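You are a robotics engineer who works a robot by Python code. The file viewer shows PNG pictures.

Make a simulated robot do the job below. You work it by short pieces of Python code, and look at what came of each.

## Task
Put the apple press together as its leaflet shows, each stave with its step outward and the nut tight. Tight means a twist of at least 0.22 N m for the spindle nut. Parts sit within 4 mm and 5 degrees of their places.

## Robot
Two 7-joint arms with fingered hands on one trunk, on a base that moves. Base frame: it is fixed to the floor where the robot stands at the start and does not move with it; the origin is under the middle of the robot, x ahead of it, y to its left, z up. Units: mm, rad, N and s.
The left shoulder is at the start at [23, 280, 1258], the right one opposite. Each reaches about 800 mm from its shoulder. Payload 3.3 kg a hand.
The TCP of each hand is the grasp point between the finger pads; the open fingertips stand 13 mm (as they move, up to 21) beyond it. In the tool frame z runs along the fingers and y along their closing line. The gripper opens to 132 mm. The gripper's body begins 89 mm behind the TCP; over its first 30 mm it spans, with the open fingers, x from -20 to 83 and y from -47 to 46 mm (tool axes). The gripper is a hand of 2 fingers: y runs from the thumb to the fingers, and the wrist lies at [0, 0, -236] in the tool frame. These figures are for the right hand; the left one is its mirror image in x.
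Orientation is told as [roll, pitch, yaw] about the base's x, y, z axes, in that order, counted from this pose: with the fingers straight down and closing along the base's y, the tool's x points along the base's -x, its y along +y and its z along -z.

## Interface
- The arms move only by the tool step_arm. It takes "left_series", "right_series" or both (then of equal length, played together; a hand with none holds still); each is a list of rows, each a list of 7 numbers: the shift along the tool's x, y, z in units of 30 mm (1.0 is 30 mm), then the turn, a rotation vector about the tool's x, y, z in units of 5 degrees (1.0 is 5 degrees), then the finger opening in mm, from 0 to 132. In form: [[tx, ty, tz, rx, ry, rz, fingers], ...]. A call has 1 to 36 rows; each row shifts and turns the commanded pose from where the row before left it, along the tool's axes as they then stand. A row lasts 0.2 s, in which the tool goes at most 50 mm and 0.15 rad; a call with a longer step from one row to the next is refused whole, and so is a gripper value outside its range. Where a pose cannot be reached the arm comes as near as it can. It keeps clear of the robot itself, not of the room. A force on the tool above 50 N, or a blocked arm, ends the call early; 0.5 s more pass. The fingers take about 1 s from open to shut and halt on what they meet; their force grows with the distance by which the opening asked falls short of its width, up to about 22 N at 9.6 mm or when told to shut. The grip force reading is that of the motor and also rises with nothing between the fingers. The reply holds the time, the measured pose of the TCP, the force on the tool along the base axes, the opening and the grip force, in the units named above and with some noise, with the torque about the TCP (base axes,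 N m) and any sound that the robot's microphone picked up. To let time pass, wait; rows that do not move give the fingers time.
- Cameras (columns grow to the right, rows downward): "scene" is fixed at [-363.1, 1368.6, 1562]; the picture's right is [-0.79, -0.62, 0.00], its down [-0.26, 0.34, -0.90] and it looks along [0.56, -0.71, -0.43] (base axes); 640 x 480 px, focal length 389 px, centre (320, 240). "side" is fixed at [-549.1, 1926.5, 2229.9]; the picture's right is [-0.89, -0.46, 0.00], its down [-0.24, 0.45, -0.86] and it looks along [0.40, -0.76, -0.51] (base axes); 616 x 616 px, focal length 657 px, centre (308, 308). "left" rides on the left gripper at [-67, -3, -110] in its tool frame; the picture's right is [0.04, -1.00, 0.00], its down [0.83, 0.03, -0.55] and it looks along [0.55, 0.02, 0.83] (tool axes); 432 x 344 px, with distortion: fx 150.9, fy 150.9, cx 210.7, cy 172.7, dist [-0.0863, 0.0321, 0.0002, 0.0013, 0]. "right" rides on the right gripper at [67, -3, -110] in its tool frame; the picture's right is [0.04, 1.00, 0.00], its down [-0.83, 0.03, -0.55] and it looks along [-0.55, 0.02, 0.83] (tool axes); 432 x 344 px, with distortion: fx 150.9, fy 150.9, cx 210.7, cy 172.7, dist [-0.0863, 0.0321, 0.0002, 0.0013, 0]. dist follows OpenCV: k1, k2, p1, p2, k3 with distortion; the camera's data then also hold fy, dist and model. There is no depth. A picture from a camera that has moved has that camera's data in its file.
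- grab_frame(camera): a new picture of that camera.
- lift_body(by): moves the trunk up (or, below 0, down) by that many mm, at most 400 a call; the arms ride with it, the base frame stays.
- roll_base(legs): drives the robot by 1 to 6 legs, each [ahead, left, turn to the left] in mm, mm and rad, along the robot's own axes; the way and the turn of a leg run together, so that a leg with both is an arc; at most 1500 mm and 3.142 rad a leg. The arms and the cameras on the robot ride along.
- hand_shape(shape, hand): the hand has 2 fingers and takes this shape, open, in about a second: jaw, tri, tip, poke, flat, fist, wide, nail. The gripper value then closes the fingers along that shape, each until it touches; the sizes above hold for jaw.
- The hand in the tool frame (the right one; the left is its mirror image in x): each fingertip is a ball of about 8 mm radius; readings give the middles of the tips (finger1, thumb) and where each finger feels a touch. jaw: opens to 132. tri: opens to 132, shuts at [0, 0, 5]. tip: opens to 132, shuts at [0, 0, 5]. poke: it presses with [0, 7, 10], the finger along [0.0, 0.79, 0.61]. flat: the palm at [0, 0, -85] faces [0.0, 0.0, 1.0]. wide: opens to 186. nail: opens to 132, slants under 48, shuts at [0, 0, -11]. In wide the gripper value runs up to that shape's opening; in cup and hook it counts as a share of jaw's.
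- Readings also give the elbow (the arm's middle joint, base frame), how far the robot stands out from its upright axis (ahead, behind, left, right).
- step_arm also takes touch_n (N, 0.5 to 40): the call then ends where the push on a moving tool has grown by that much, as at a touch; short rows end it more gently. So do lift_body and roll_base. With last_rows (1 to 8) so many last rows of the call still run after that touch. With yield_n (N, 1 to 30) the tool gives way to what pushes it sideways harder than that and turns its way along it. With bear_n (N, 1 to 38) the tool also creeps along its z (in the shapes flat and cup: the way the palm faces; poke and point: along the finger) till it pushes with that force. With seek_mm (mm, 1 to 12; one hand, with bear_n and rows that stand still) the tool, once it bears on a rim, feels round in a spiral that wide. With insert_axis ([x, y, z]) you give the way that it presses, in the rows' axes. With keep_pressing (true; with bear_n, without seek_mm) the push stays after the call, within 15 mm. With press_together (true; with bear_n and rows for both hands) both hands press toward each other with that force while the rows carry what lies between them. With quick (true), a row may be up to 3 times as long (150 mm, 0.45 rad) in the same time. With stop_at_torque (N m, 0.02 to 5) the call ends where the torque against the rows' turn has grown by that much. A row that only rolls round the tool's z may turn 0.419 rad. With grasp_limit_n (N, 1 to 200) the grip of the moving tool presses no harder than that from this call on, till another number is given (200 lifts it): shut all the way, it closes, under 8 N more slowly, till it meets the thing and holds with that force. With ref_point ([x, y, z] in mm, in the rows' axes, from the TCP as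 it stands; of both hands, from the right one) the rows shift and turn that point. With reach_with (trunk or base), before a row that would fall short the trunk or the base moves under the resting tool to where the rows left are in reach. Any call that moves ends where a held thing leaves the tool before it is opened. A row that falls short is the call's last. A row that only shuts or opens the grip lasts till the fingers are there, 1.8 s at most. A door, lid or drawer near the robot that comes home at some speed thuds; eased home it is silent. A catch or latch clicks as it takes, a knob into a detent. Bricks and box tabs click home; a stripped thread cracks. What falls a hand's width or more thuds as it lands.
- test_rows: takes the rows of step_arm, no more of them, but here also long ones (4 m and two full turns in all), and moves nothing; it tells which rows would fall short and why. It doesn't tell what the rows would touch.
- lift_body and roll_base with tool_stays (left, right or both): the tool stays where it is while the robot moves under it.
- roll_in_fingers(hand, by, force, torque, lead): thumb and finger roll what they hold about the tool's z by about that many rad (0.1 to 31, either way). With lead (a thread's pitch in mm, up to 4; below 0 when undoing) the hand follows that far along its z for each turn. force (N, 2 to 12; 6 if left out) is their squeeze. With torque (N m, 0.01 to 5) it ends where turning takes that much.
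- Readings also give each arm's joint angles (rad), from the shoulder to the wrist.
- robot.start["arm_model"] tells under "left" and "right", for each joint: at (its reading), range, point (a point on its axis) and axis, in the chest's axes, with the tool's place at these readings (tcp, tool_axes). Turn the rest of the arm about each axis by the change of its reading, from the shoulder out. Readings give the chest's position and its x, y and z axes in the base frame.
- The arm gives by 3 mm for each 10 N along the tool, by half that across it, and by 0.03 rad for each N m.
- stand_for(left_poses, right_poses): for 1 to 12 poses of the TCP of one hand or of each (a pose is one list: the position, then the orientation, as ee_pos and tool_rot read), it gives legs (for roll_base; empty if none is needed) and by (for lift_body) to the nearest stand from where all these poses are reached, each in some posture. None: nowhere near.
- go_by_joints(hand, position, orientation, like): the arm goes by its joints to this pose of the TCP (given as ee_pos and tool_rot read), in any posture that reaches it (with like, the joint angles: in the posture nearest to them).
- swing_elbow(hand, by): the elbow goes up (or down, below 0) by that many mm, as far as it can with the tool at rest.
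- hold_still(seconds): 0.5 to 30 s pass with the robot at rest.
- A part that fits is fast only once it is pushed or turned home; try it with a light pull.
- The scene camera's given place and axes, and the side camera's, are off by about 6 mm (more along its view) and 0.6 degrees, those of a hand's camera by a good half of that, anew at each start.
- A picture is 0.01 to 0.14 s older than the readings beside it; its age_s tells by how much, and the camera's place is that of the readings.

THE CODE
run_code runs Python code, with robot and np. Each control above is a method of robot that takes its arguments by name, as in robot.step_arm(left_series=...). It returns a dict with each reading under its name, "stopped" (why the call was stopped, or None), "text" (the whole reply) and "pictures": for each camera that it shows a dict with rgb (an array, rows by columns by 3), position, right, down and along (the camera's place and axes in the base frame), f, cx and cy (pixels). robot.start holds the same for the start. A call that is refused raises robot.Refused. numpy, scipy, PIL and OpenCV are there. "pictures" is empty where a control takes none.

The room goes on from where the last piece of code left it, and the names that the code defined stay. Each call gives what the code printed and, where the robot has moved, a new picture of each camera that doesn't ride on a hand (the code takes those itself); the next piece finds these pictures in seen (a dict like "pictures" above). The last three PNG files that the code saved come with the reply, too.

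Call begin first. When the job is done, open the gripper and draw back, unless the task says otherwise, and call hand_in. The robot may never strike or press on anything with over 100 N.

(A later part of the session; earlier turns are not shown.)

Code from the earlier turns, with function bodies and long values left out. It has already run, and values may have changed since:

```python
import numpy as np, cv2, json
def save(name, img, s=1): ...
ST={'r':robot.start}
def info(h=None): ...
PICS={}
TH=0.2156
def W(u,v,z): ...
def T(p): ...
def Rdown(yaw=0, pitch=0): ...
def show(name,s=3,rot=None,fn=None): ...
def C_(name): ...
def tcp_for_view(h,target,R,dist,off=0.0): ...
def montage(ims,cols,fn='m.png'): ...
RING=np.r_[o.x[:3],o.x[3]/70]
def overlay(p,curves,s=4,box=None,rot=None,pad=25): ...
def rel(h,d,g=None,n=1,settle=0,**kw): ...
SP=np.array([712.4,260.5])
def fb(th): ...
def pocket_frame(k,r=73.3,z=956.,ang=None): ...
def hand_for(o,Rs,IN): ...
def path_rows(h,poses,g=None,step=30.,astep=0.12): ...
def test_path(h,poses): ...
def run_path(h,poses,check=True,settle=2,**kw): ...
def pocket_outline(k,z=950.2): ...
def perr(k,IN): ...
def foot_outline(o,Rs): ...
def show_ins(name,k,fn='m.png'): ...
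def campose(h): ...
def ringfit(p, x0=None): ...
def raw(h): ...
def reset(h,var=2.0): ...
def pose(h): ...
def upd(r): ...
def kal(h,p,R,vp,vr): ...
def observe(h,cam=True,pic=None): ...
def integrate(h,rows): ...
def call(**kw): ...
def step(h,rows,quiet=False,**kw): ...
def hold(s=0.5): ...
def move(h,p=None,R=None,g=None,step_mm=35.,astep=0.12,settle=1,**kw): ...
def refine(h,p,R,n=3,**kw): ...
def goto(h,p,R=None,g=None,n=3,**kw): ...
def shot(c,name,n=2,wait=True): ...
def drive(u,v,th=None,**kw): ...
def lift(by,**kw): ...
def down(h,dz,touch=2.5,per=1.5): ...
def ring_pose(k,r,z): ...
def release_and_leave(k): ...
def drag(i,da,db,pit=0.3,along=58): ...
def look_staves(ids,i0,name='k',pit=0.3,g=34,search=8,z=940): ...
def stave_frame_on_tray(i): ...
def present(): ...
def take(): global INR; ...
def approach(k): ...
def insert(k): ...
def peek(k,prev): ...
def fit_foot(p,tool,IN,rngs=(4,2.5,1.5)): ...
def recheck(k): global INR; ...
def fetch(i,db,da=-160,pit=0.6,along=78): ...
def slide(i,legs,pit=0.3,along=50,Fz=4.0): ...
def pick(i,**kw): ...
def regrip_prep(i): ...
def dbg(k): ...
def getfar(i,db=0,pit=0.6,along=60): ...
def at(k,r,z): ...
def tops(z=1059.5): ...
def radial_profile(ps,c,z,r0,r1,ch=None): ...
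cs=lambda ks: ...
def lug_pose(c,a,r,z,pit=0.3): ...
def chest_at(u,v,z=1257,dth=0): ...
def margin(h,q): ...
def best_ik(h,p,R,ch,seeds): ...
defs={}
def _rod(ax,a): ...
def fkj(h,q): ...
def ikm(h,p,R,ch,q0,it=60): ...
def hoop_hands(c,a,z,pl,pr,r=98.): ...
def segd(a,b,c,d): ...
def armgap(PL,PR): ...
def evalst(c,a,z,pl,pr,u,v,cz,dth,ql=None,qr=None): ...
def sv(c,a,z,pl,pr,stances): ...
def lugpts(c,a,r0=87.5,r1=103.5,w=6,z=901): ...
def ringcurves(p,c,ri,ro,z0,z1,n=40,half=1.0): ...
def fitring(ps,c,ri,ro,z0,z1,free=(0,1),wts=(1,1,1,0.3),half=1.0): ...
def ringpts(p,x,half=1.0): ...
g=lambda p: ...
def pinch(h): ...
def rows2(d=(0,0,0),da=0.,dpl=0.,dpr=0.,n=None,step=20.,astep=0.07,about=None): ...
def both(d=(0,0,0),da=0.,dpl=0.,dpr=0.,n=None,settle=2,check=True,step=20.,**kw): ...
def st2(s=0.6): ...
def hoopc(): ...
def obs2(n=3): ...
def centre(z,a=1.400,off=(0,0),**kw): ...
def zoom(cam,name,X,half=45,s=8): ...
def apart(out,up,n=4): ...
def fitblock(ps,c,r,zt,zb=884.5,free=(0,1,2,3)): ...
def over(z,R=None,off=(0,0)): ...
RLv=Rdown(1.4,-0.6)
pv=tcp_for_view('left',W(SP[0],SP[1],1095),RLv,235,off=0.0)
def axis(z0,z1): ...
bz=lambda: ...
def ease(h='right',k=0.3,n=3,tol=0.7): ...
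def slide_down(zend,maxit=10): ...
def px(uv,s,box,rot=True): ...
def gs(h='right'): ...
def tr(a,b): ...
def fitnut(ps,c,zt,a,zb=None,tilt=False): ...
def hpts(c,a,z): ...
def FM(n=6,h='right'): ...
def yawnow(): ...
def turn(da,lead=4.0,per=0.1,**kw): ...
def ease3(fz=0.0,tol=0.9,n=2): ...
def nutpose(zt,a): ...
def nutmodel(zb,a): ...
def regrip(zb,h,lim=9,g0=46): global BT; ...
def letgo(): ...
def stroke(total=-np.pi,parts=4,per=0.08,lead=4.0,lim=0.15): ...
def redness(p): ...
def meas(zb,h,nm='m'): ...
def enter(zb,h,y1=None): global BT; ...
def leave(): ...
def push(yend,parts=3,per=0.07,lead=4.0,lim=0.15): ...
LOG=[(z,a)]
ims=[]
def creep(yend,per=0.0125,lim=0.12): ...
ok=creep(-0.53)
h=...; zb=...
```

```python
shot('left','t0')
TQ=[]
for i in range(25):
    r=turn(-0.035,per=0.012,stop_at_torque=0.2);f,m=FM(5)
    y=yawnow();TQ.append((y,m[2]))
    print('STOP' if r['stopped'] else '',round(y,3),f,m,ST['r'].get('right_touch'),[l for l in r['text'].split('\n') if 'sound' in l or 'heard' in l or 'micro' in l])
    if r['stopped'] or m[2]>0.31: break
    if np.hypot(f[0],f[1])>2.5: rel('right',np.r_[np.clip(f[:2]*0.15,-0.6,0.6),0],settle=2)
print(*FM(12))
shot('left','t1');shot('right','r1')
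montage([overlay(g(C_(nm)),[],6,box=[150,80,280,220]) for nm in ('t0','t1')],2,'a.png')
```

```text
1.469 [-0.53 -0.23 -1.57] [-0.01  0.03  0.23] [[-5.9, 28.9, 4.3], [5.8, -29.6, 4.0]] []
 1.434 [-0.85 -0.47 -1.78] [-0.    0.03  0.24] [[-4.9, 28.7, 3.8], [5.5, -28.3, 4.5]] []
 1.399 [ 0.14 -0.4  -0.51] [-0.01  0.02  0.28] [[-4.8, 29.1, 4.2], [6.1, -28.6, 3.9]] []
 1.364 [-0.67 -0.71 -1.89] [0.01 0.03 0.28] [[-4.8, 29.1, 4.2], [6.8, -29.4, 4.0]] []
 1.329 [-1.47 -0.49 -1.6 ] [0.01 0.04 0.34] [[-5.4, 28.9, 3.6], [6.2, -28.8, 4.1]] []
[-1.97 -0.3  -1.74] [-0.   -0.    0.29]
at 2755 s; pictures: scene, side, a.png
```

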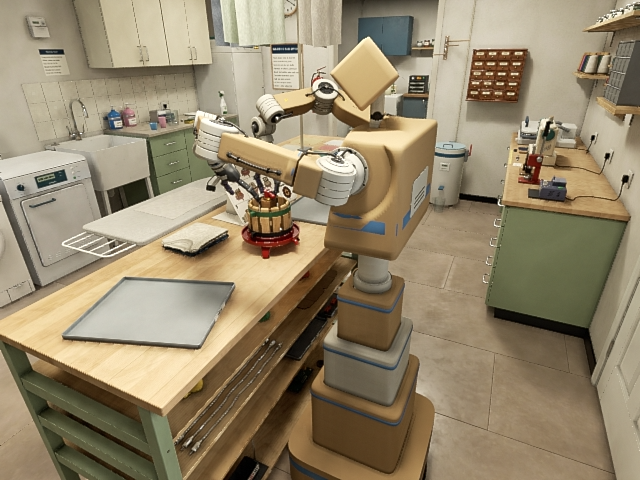

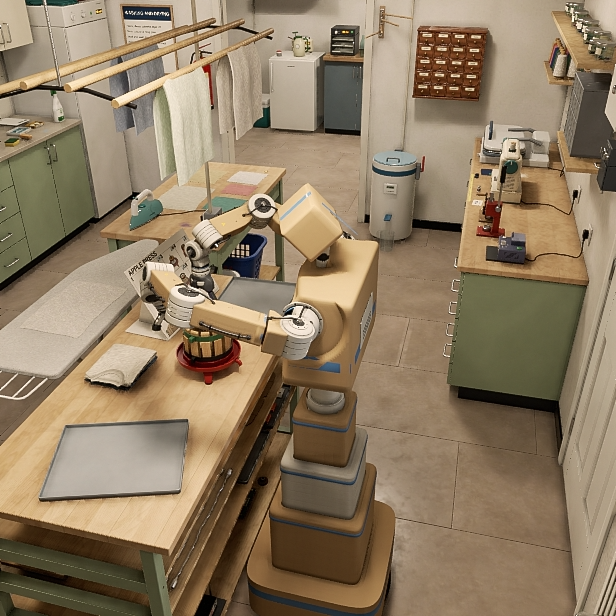

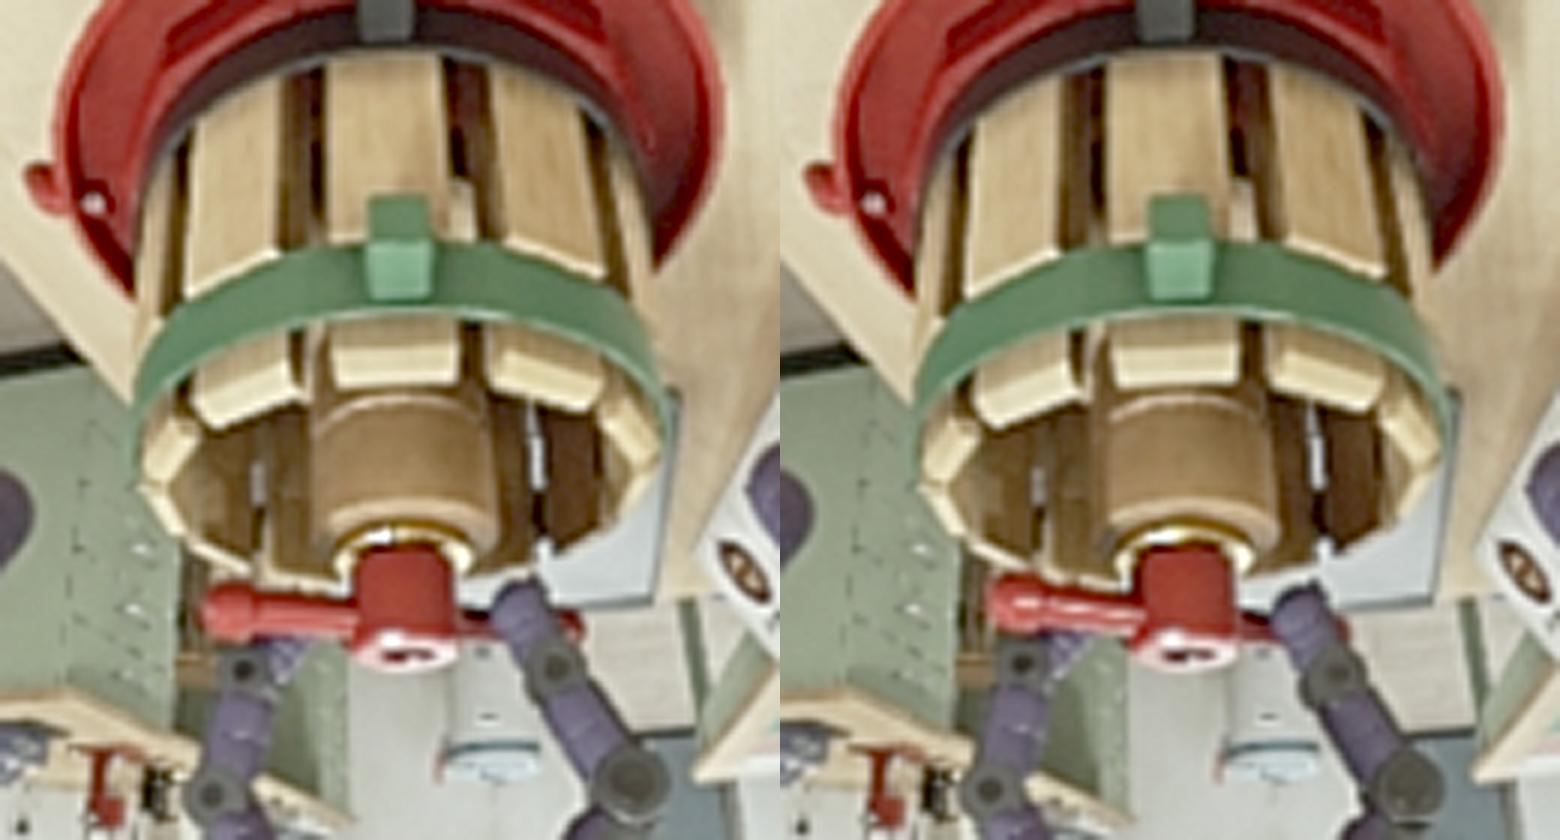

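```python
y_t=yawnow()
turn(0.16,lead=0,per=0.03);print('off',round(yawnow(),3),*FM(8),ST['r'].get('right_touch'))
shot('left','t2');hold(20);shot('left','t3')
a_,b_=[PICS[n]['rgb'][160:195,175:255].astype(float) for n in ('t2','t3')];print('picture change',np.abs(a_-b_).mean(),np.abs(a_-b_).max())
turn(-0.08,lead=0,per=0.02,stop_at_torque=0.2);print(round(yawnow()-y_t,3),*FM(4))
for i in range(8):
    r=turn(-0.02,lead=0,per=0.01,stop_at_torque=0.25);f,m=FM(6)
    print('STOP' if r['stopped'] else '',round(yawnow()-y_t,3),f,m,[k for k in r if 'sound' in k or 'hear' in k])
    if m[2]>0.335 or r['stopped'] or yawnow()-y_t<-0.05: break
print(*FM(10))
```

```text
off 1.489 [-0.03 -0.01 -0.07] [-0.01 -0.   -0.  ] None
picture change 1.2632142857142856 12.0
0.08 [-0.19 -0.14  0.25] [-0.02 -0.01  0.01]
 0.06 [-0.33 -0.55 -0.01] [ 0.   -0.01  0.02] []
 0.04 [-0.01 -0.08 -0.06] [-0.01  0.    0.07] []
 0.02 [-0.98 -0.74 -1.28] [ 0.   -0.03  0.13] []
 0.0 [-1.05 -0.49  0.21] [ 0.   -0.02  0.22] []
 -0.02 [-0.97 -0.65 -0.08] [-0.03 -0.04  0.27] []
 -0.04 [-0.08 -1.49  1.83] [-0.03  0.02  0.33] []
 -0.06 [ 0.78 -0.88  0.72] [-0.01 -0.02  0.37] []
[ 0.91 -0.81  0.27] [-0.01 -0.01  0.31]
at 2818 s; pictures: scene, side
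```

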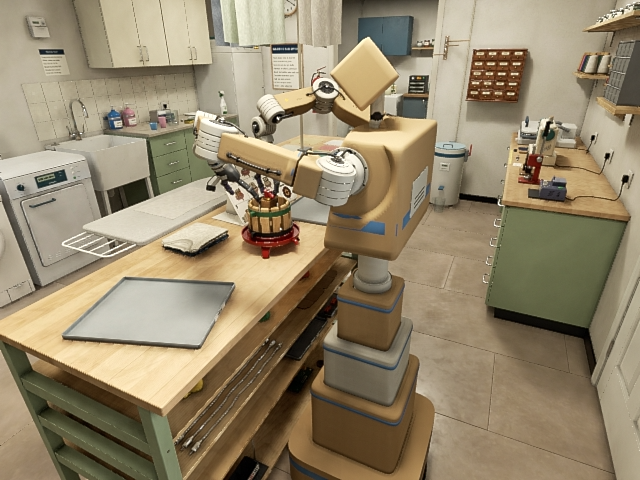

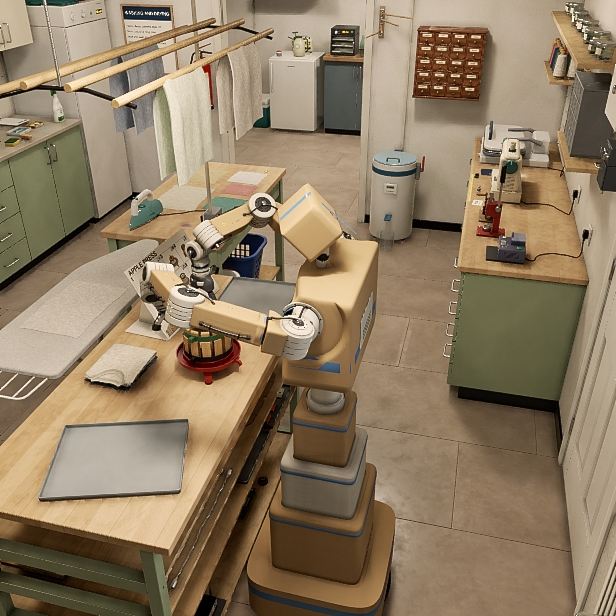

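```python
turn(0.35,lead=0,per=0.04);print(*FM(3))
r=rel('right',(0,0,40),n=8,touch_n=3);assert not r['stopped']
step('right',[[0,0,0,0,0,0,g_] for g_ in (70,100,125,130,130)],grasp_limit_n=200)
print(defs.get('tops',(0,'-'))[1] if 'tops' in defs else '')
Rt=Rdown(0.0,-0.25);pt=tcp_for_view('right',W(SP[0],SP[1],1050),Rt,235);print(T(pt))
step('left',[[0,0,0,0,0,0,110]])
run_path('left',[(pv+W(10,70,10),RLv)])
run_path('right',[(W(712,260,1165),Rdown(0.8,0)),(pt,Rt)])
refine('right',pt,Rt)
shot('right','f1',n=4);shot('left','f2',n=4)
def corners(r,z,half): 
    return np.array([W(RING[0]+r*np.cos(RING[3]+k*np.pi/6+s*half),RING[1]+r*np.sin(RING[3]+k*np.pi/6+s*half),z) for k in range(12) for s in (-1,1)])
save('a.png',overlay(g(C_('f1')),[corners(74,1059.5,np.radians(10)),lugpts(RING[:2],1.4,80.5,96.5,z=1045)],7,box=[125,85,305,265]))
save('b.png',overlay(g(C_('f2')),[],8,box=[150,95,280,215],rot=True))
```

```text
[0.12 0.04 0.15] [-0.01  0.02 -0.01]

[ 672.79  263.5  1148.76]
Traceback (most recent call last):
  File "code191", line 8, in <module>
    run_path('right',[(W(712,260,1165),Rdown(0.8,0)),(pt,Rt)])
    ~~~~~~~~^^^^^^^^^^^^^^^^^^^^^^^^^^^^^^^^^^^^^^^^^^^^^^^^^^
RuntimeError: right hand would fall short: row 9 (row 9: the arm would meet the robot's body; short by 4.0 mm and 0.07 rad; another posture of the arm reaches the last pose; with reach_with the robot looks for a place from which the rows are in reach)
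right fingertips at the last pose, as now bent (base frame): [[583.0, 472.0, 1145.0], [614.0, 329.0, 1144.0]]
at 2828 s; pictures: scene, side
```

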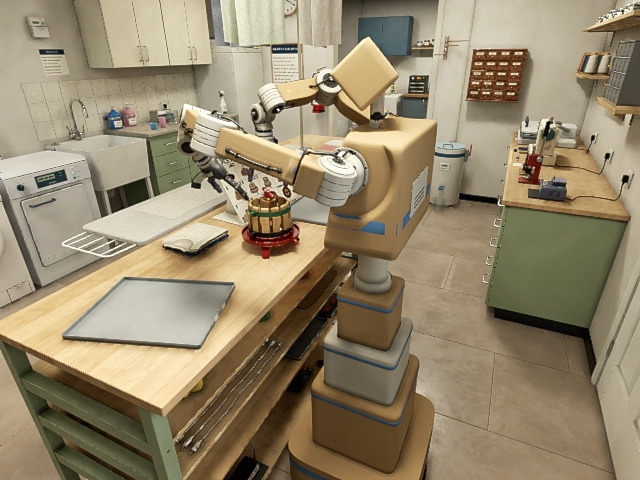

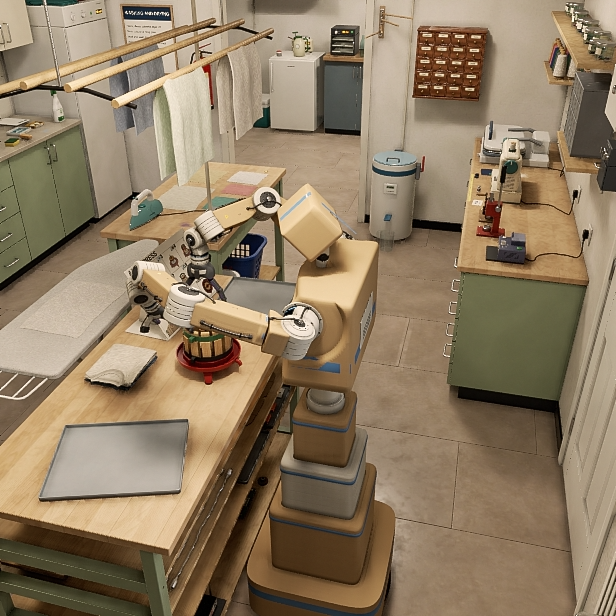

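```python
Rt=Rdown(2.6,0.0);pt=W(SP[0],SP[1],1150)-Rt@np.array([60,0,0.]);print(T(pt))
path=[(W(712,260,1155),Rdown(2.2,0)),(pt,Rt)]
t=test_path('right',path);print(t)
if not t.startswith('every'):
    Rt=Rdown(0.0,0.1);pt=W(SP[0]+45,SP[1]-10,1150);path=[(W(712,260,1155),Rdown(0.8,0)),(pt,Rt)]
run_path('right',path)
refine('right',pt,Rt)
shot('right','f1',n=4);shot('left','f2',n=4)
def corners(r,z,half): 
    return np.array([W(RING[0]+r*np.cos(RING[3]+k*np.pi/6+s*half),RING[1]+r*np.sin(RING[3]+k*np.pi/6+s*half),z) for k in range(12) for s in (-1,1)])
save('a.png',overlay(g(C_('f1')),[corners(74,1059.5,np.radians(10)),lugpts(RING[:2],1.4,80.5,96.5,z=1045)],6,pad=30))
save('b.png',overlay(g(C_('f2')),[],9,box=[155,85,270,195],rot=True))
```

```text
[ 660.99  291.43 1150.  ]
every row is in reach
right fingertips at the last pose, as now bent (base frame): [[559.0, 357.0, 1145.0], [607.0, 496.0, 1146.0]]
at 2834 s; pictures: scene, side, a.png, b.png
```

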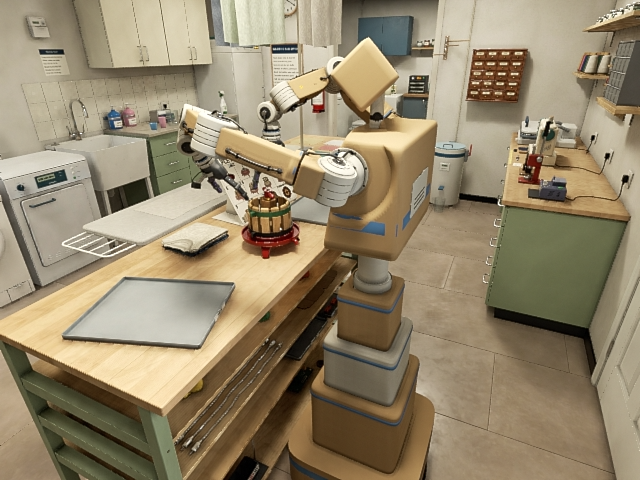

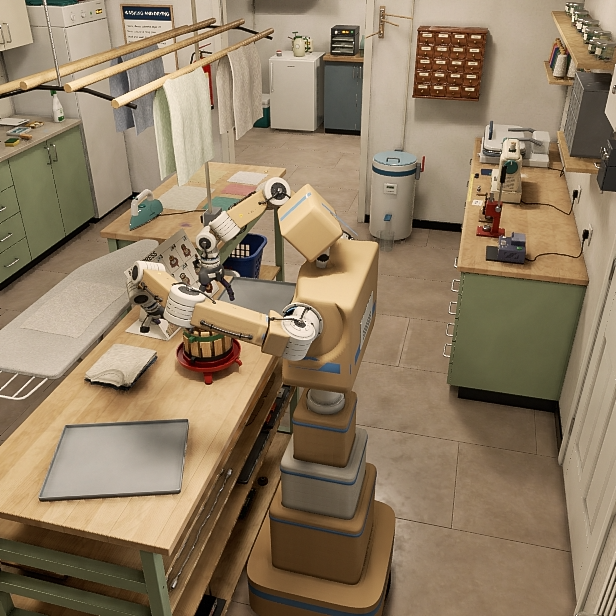

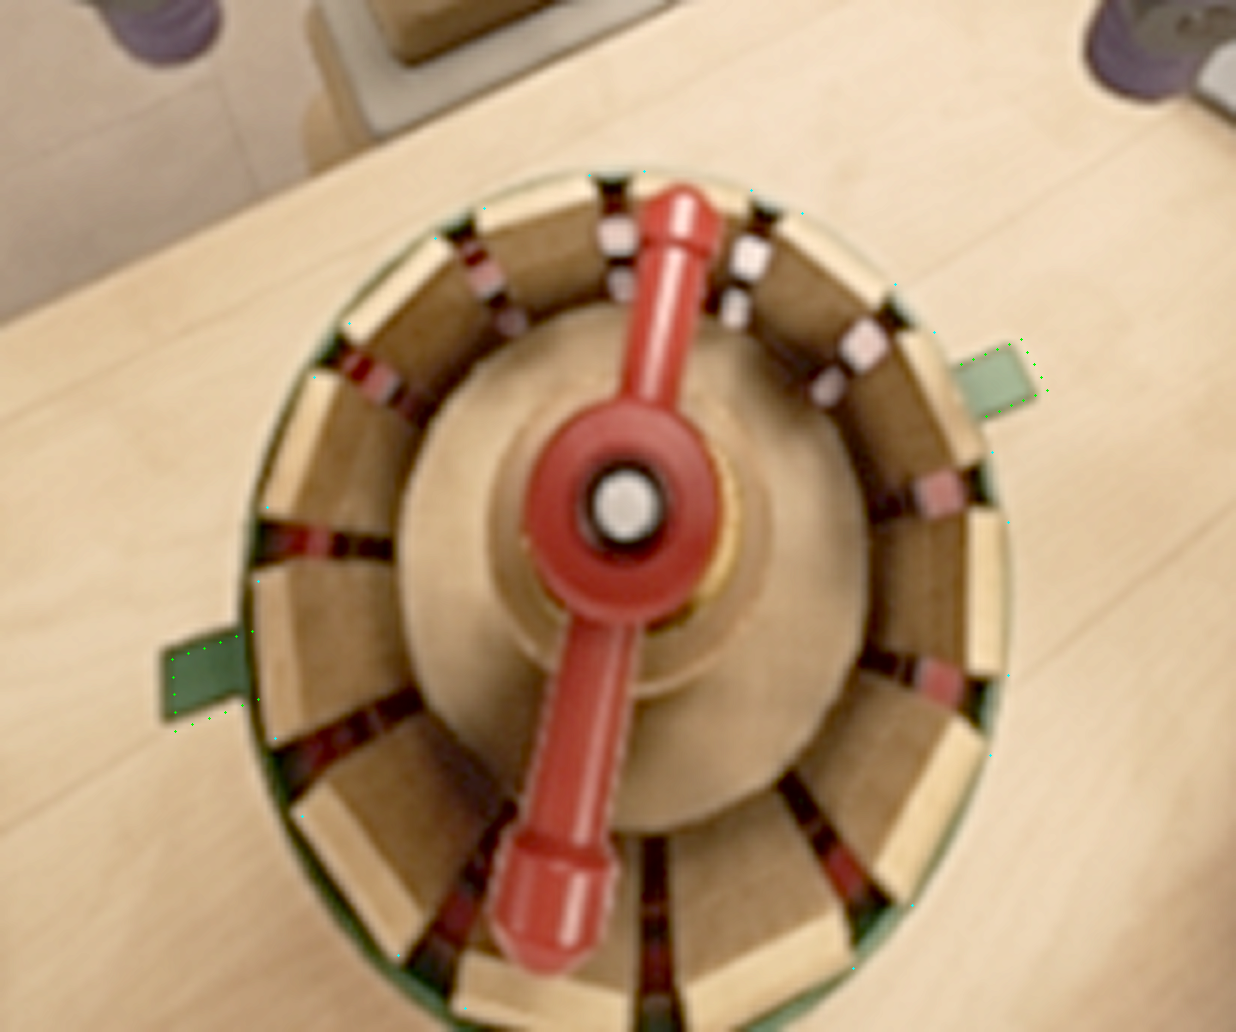

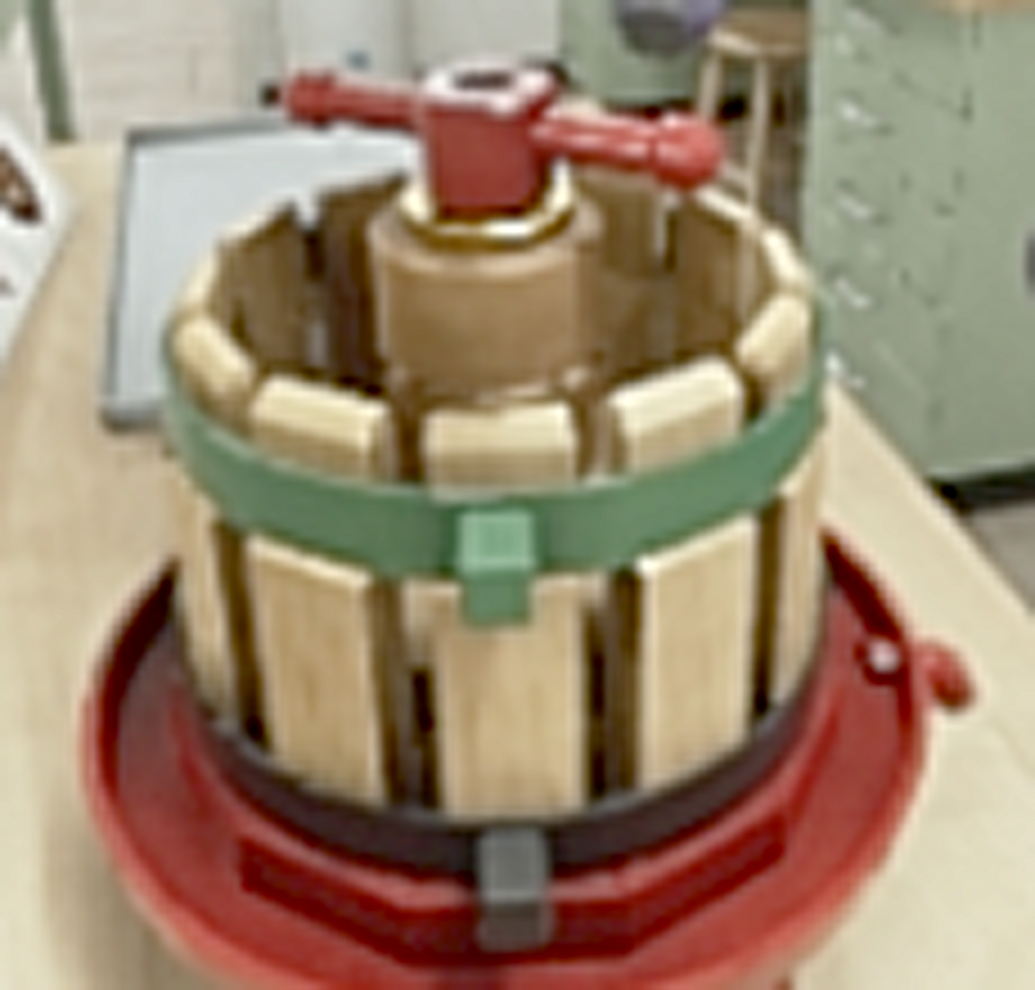

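```python
run_path('right',[(W(660,200,1160),Rdown(1.6,0.05)),(W(640,60,1150),Rdown(0.4,0.3))])
run_path('left',[(W(660,570,1150),Rdown(0.7,-0.2))])
step('left',[[0,0,0,0,0,0,130]]*3)
r=drive(110,335,TH);print(r['stopped'])
hold(3);info()
print(T(pose('left')[0]),T(pose('right')[0]))
shot('right','f3',n=3);show('f3',3)
save('b.png',zoom('scene','z',W(712,260,1000),half=70,s=6))
```

```text
base uv [112.78 332.67] 0.218 None
None
left pos [380.2, 655.8, 1147.2] rot [0.0, 0.198, 0.911] F [0.3, 0.2, 0.2] M [-0.02, 0.01, -0.03] w 129.9 gf 0.1 q [2.309, 0.387, -2.227, 1.545, -1.208, 0.867, -1.372]
right pos [467.7, 154.2, 1150.2] rot [0.0, -0.297, 0.612] F [0.0, 0.2, 0.6] M [0.01, 0.0, 0.02] w 130.0 gf 0.1 q [2.44, 0.859, -2.032, 2.203, -1.234, 0.323, 0.946]
t 2847.7 base [39.5, 349.2, 0.218] chest [47.3, 350.8, 1291.4] stopped None
[ 511.89  559.24 1147.1 ] [ 490.2   50.7 1150.4]
at 2848 s; pictures: scene, side, f3.png, b.png
```

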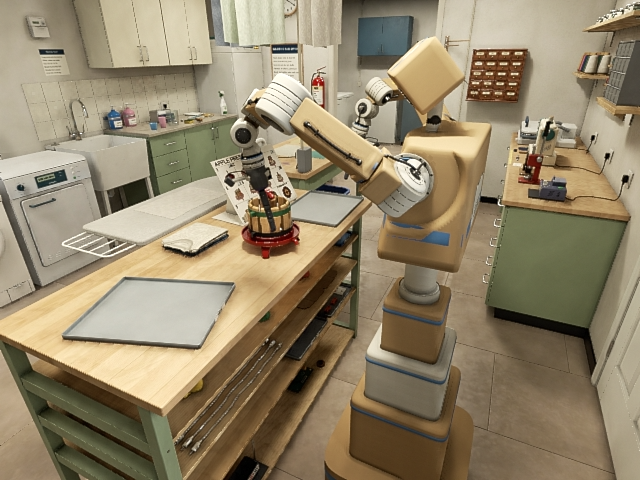

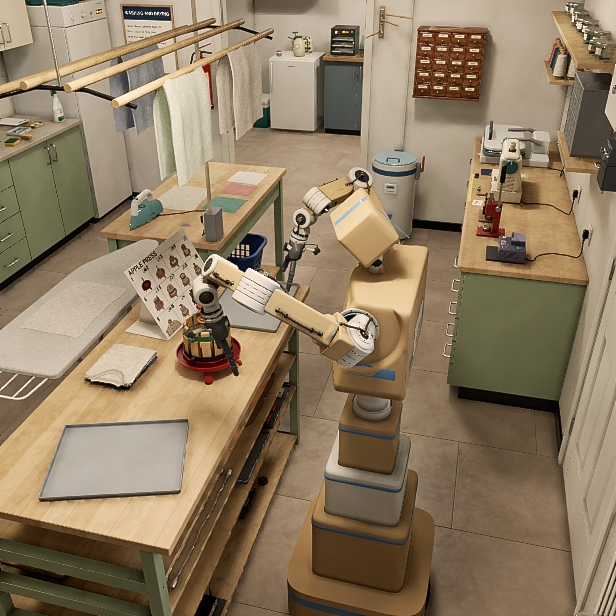

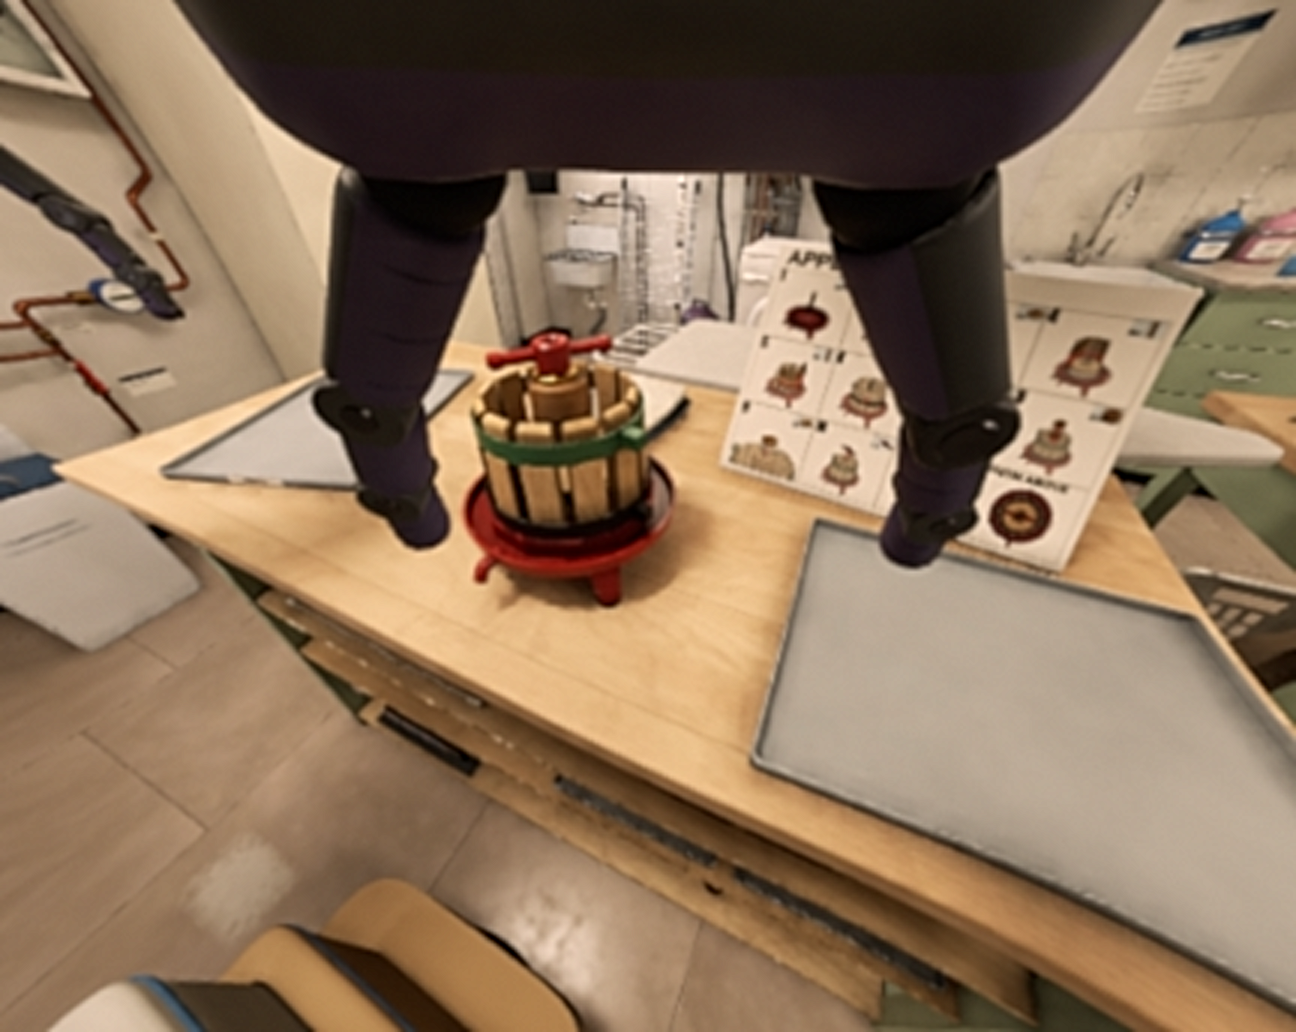

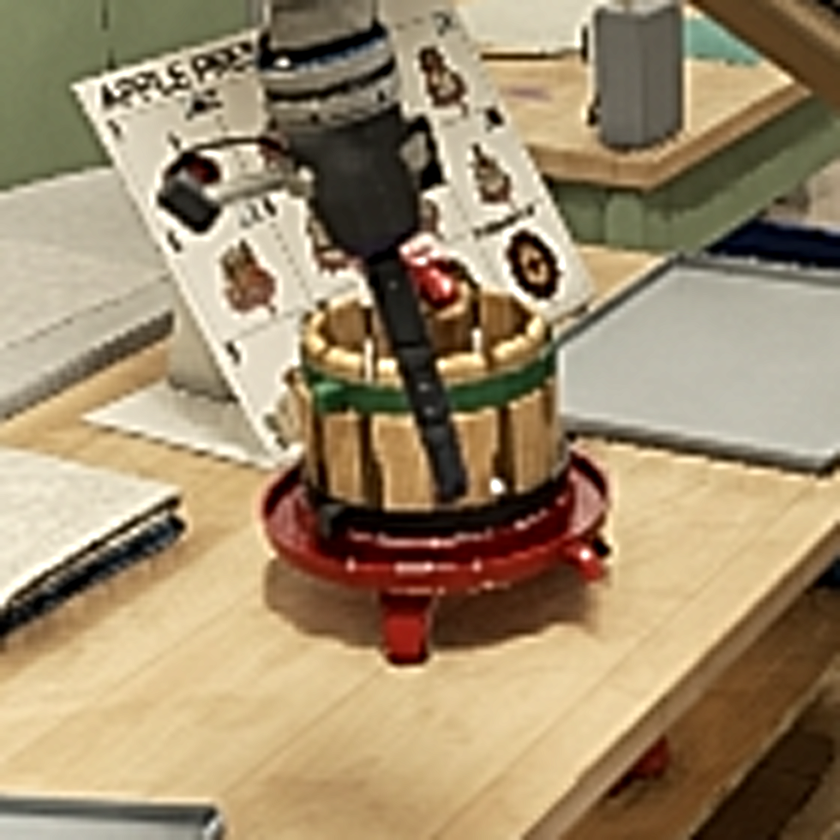

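Request:
hand_in()

```text
Handed in.
```

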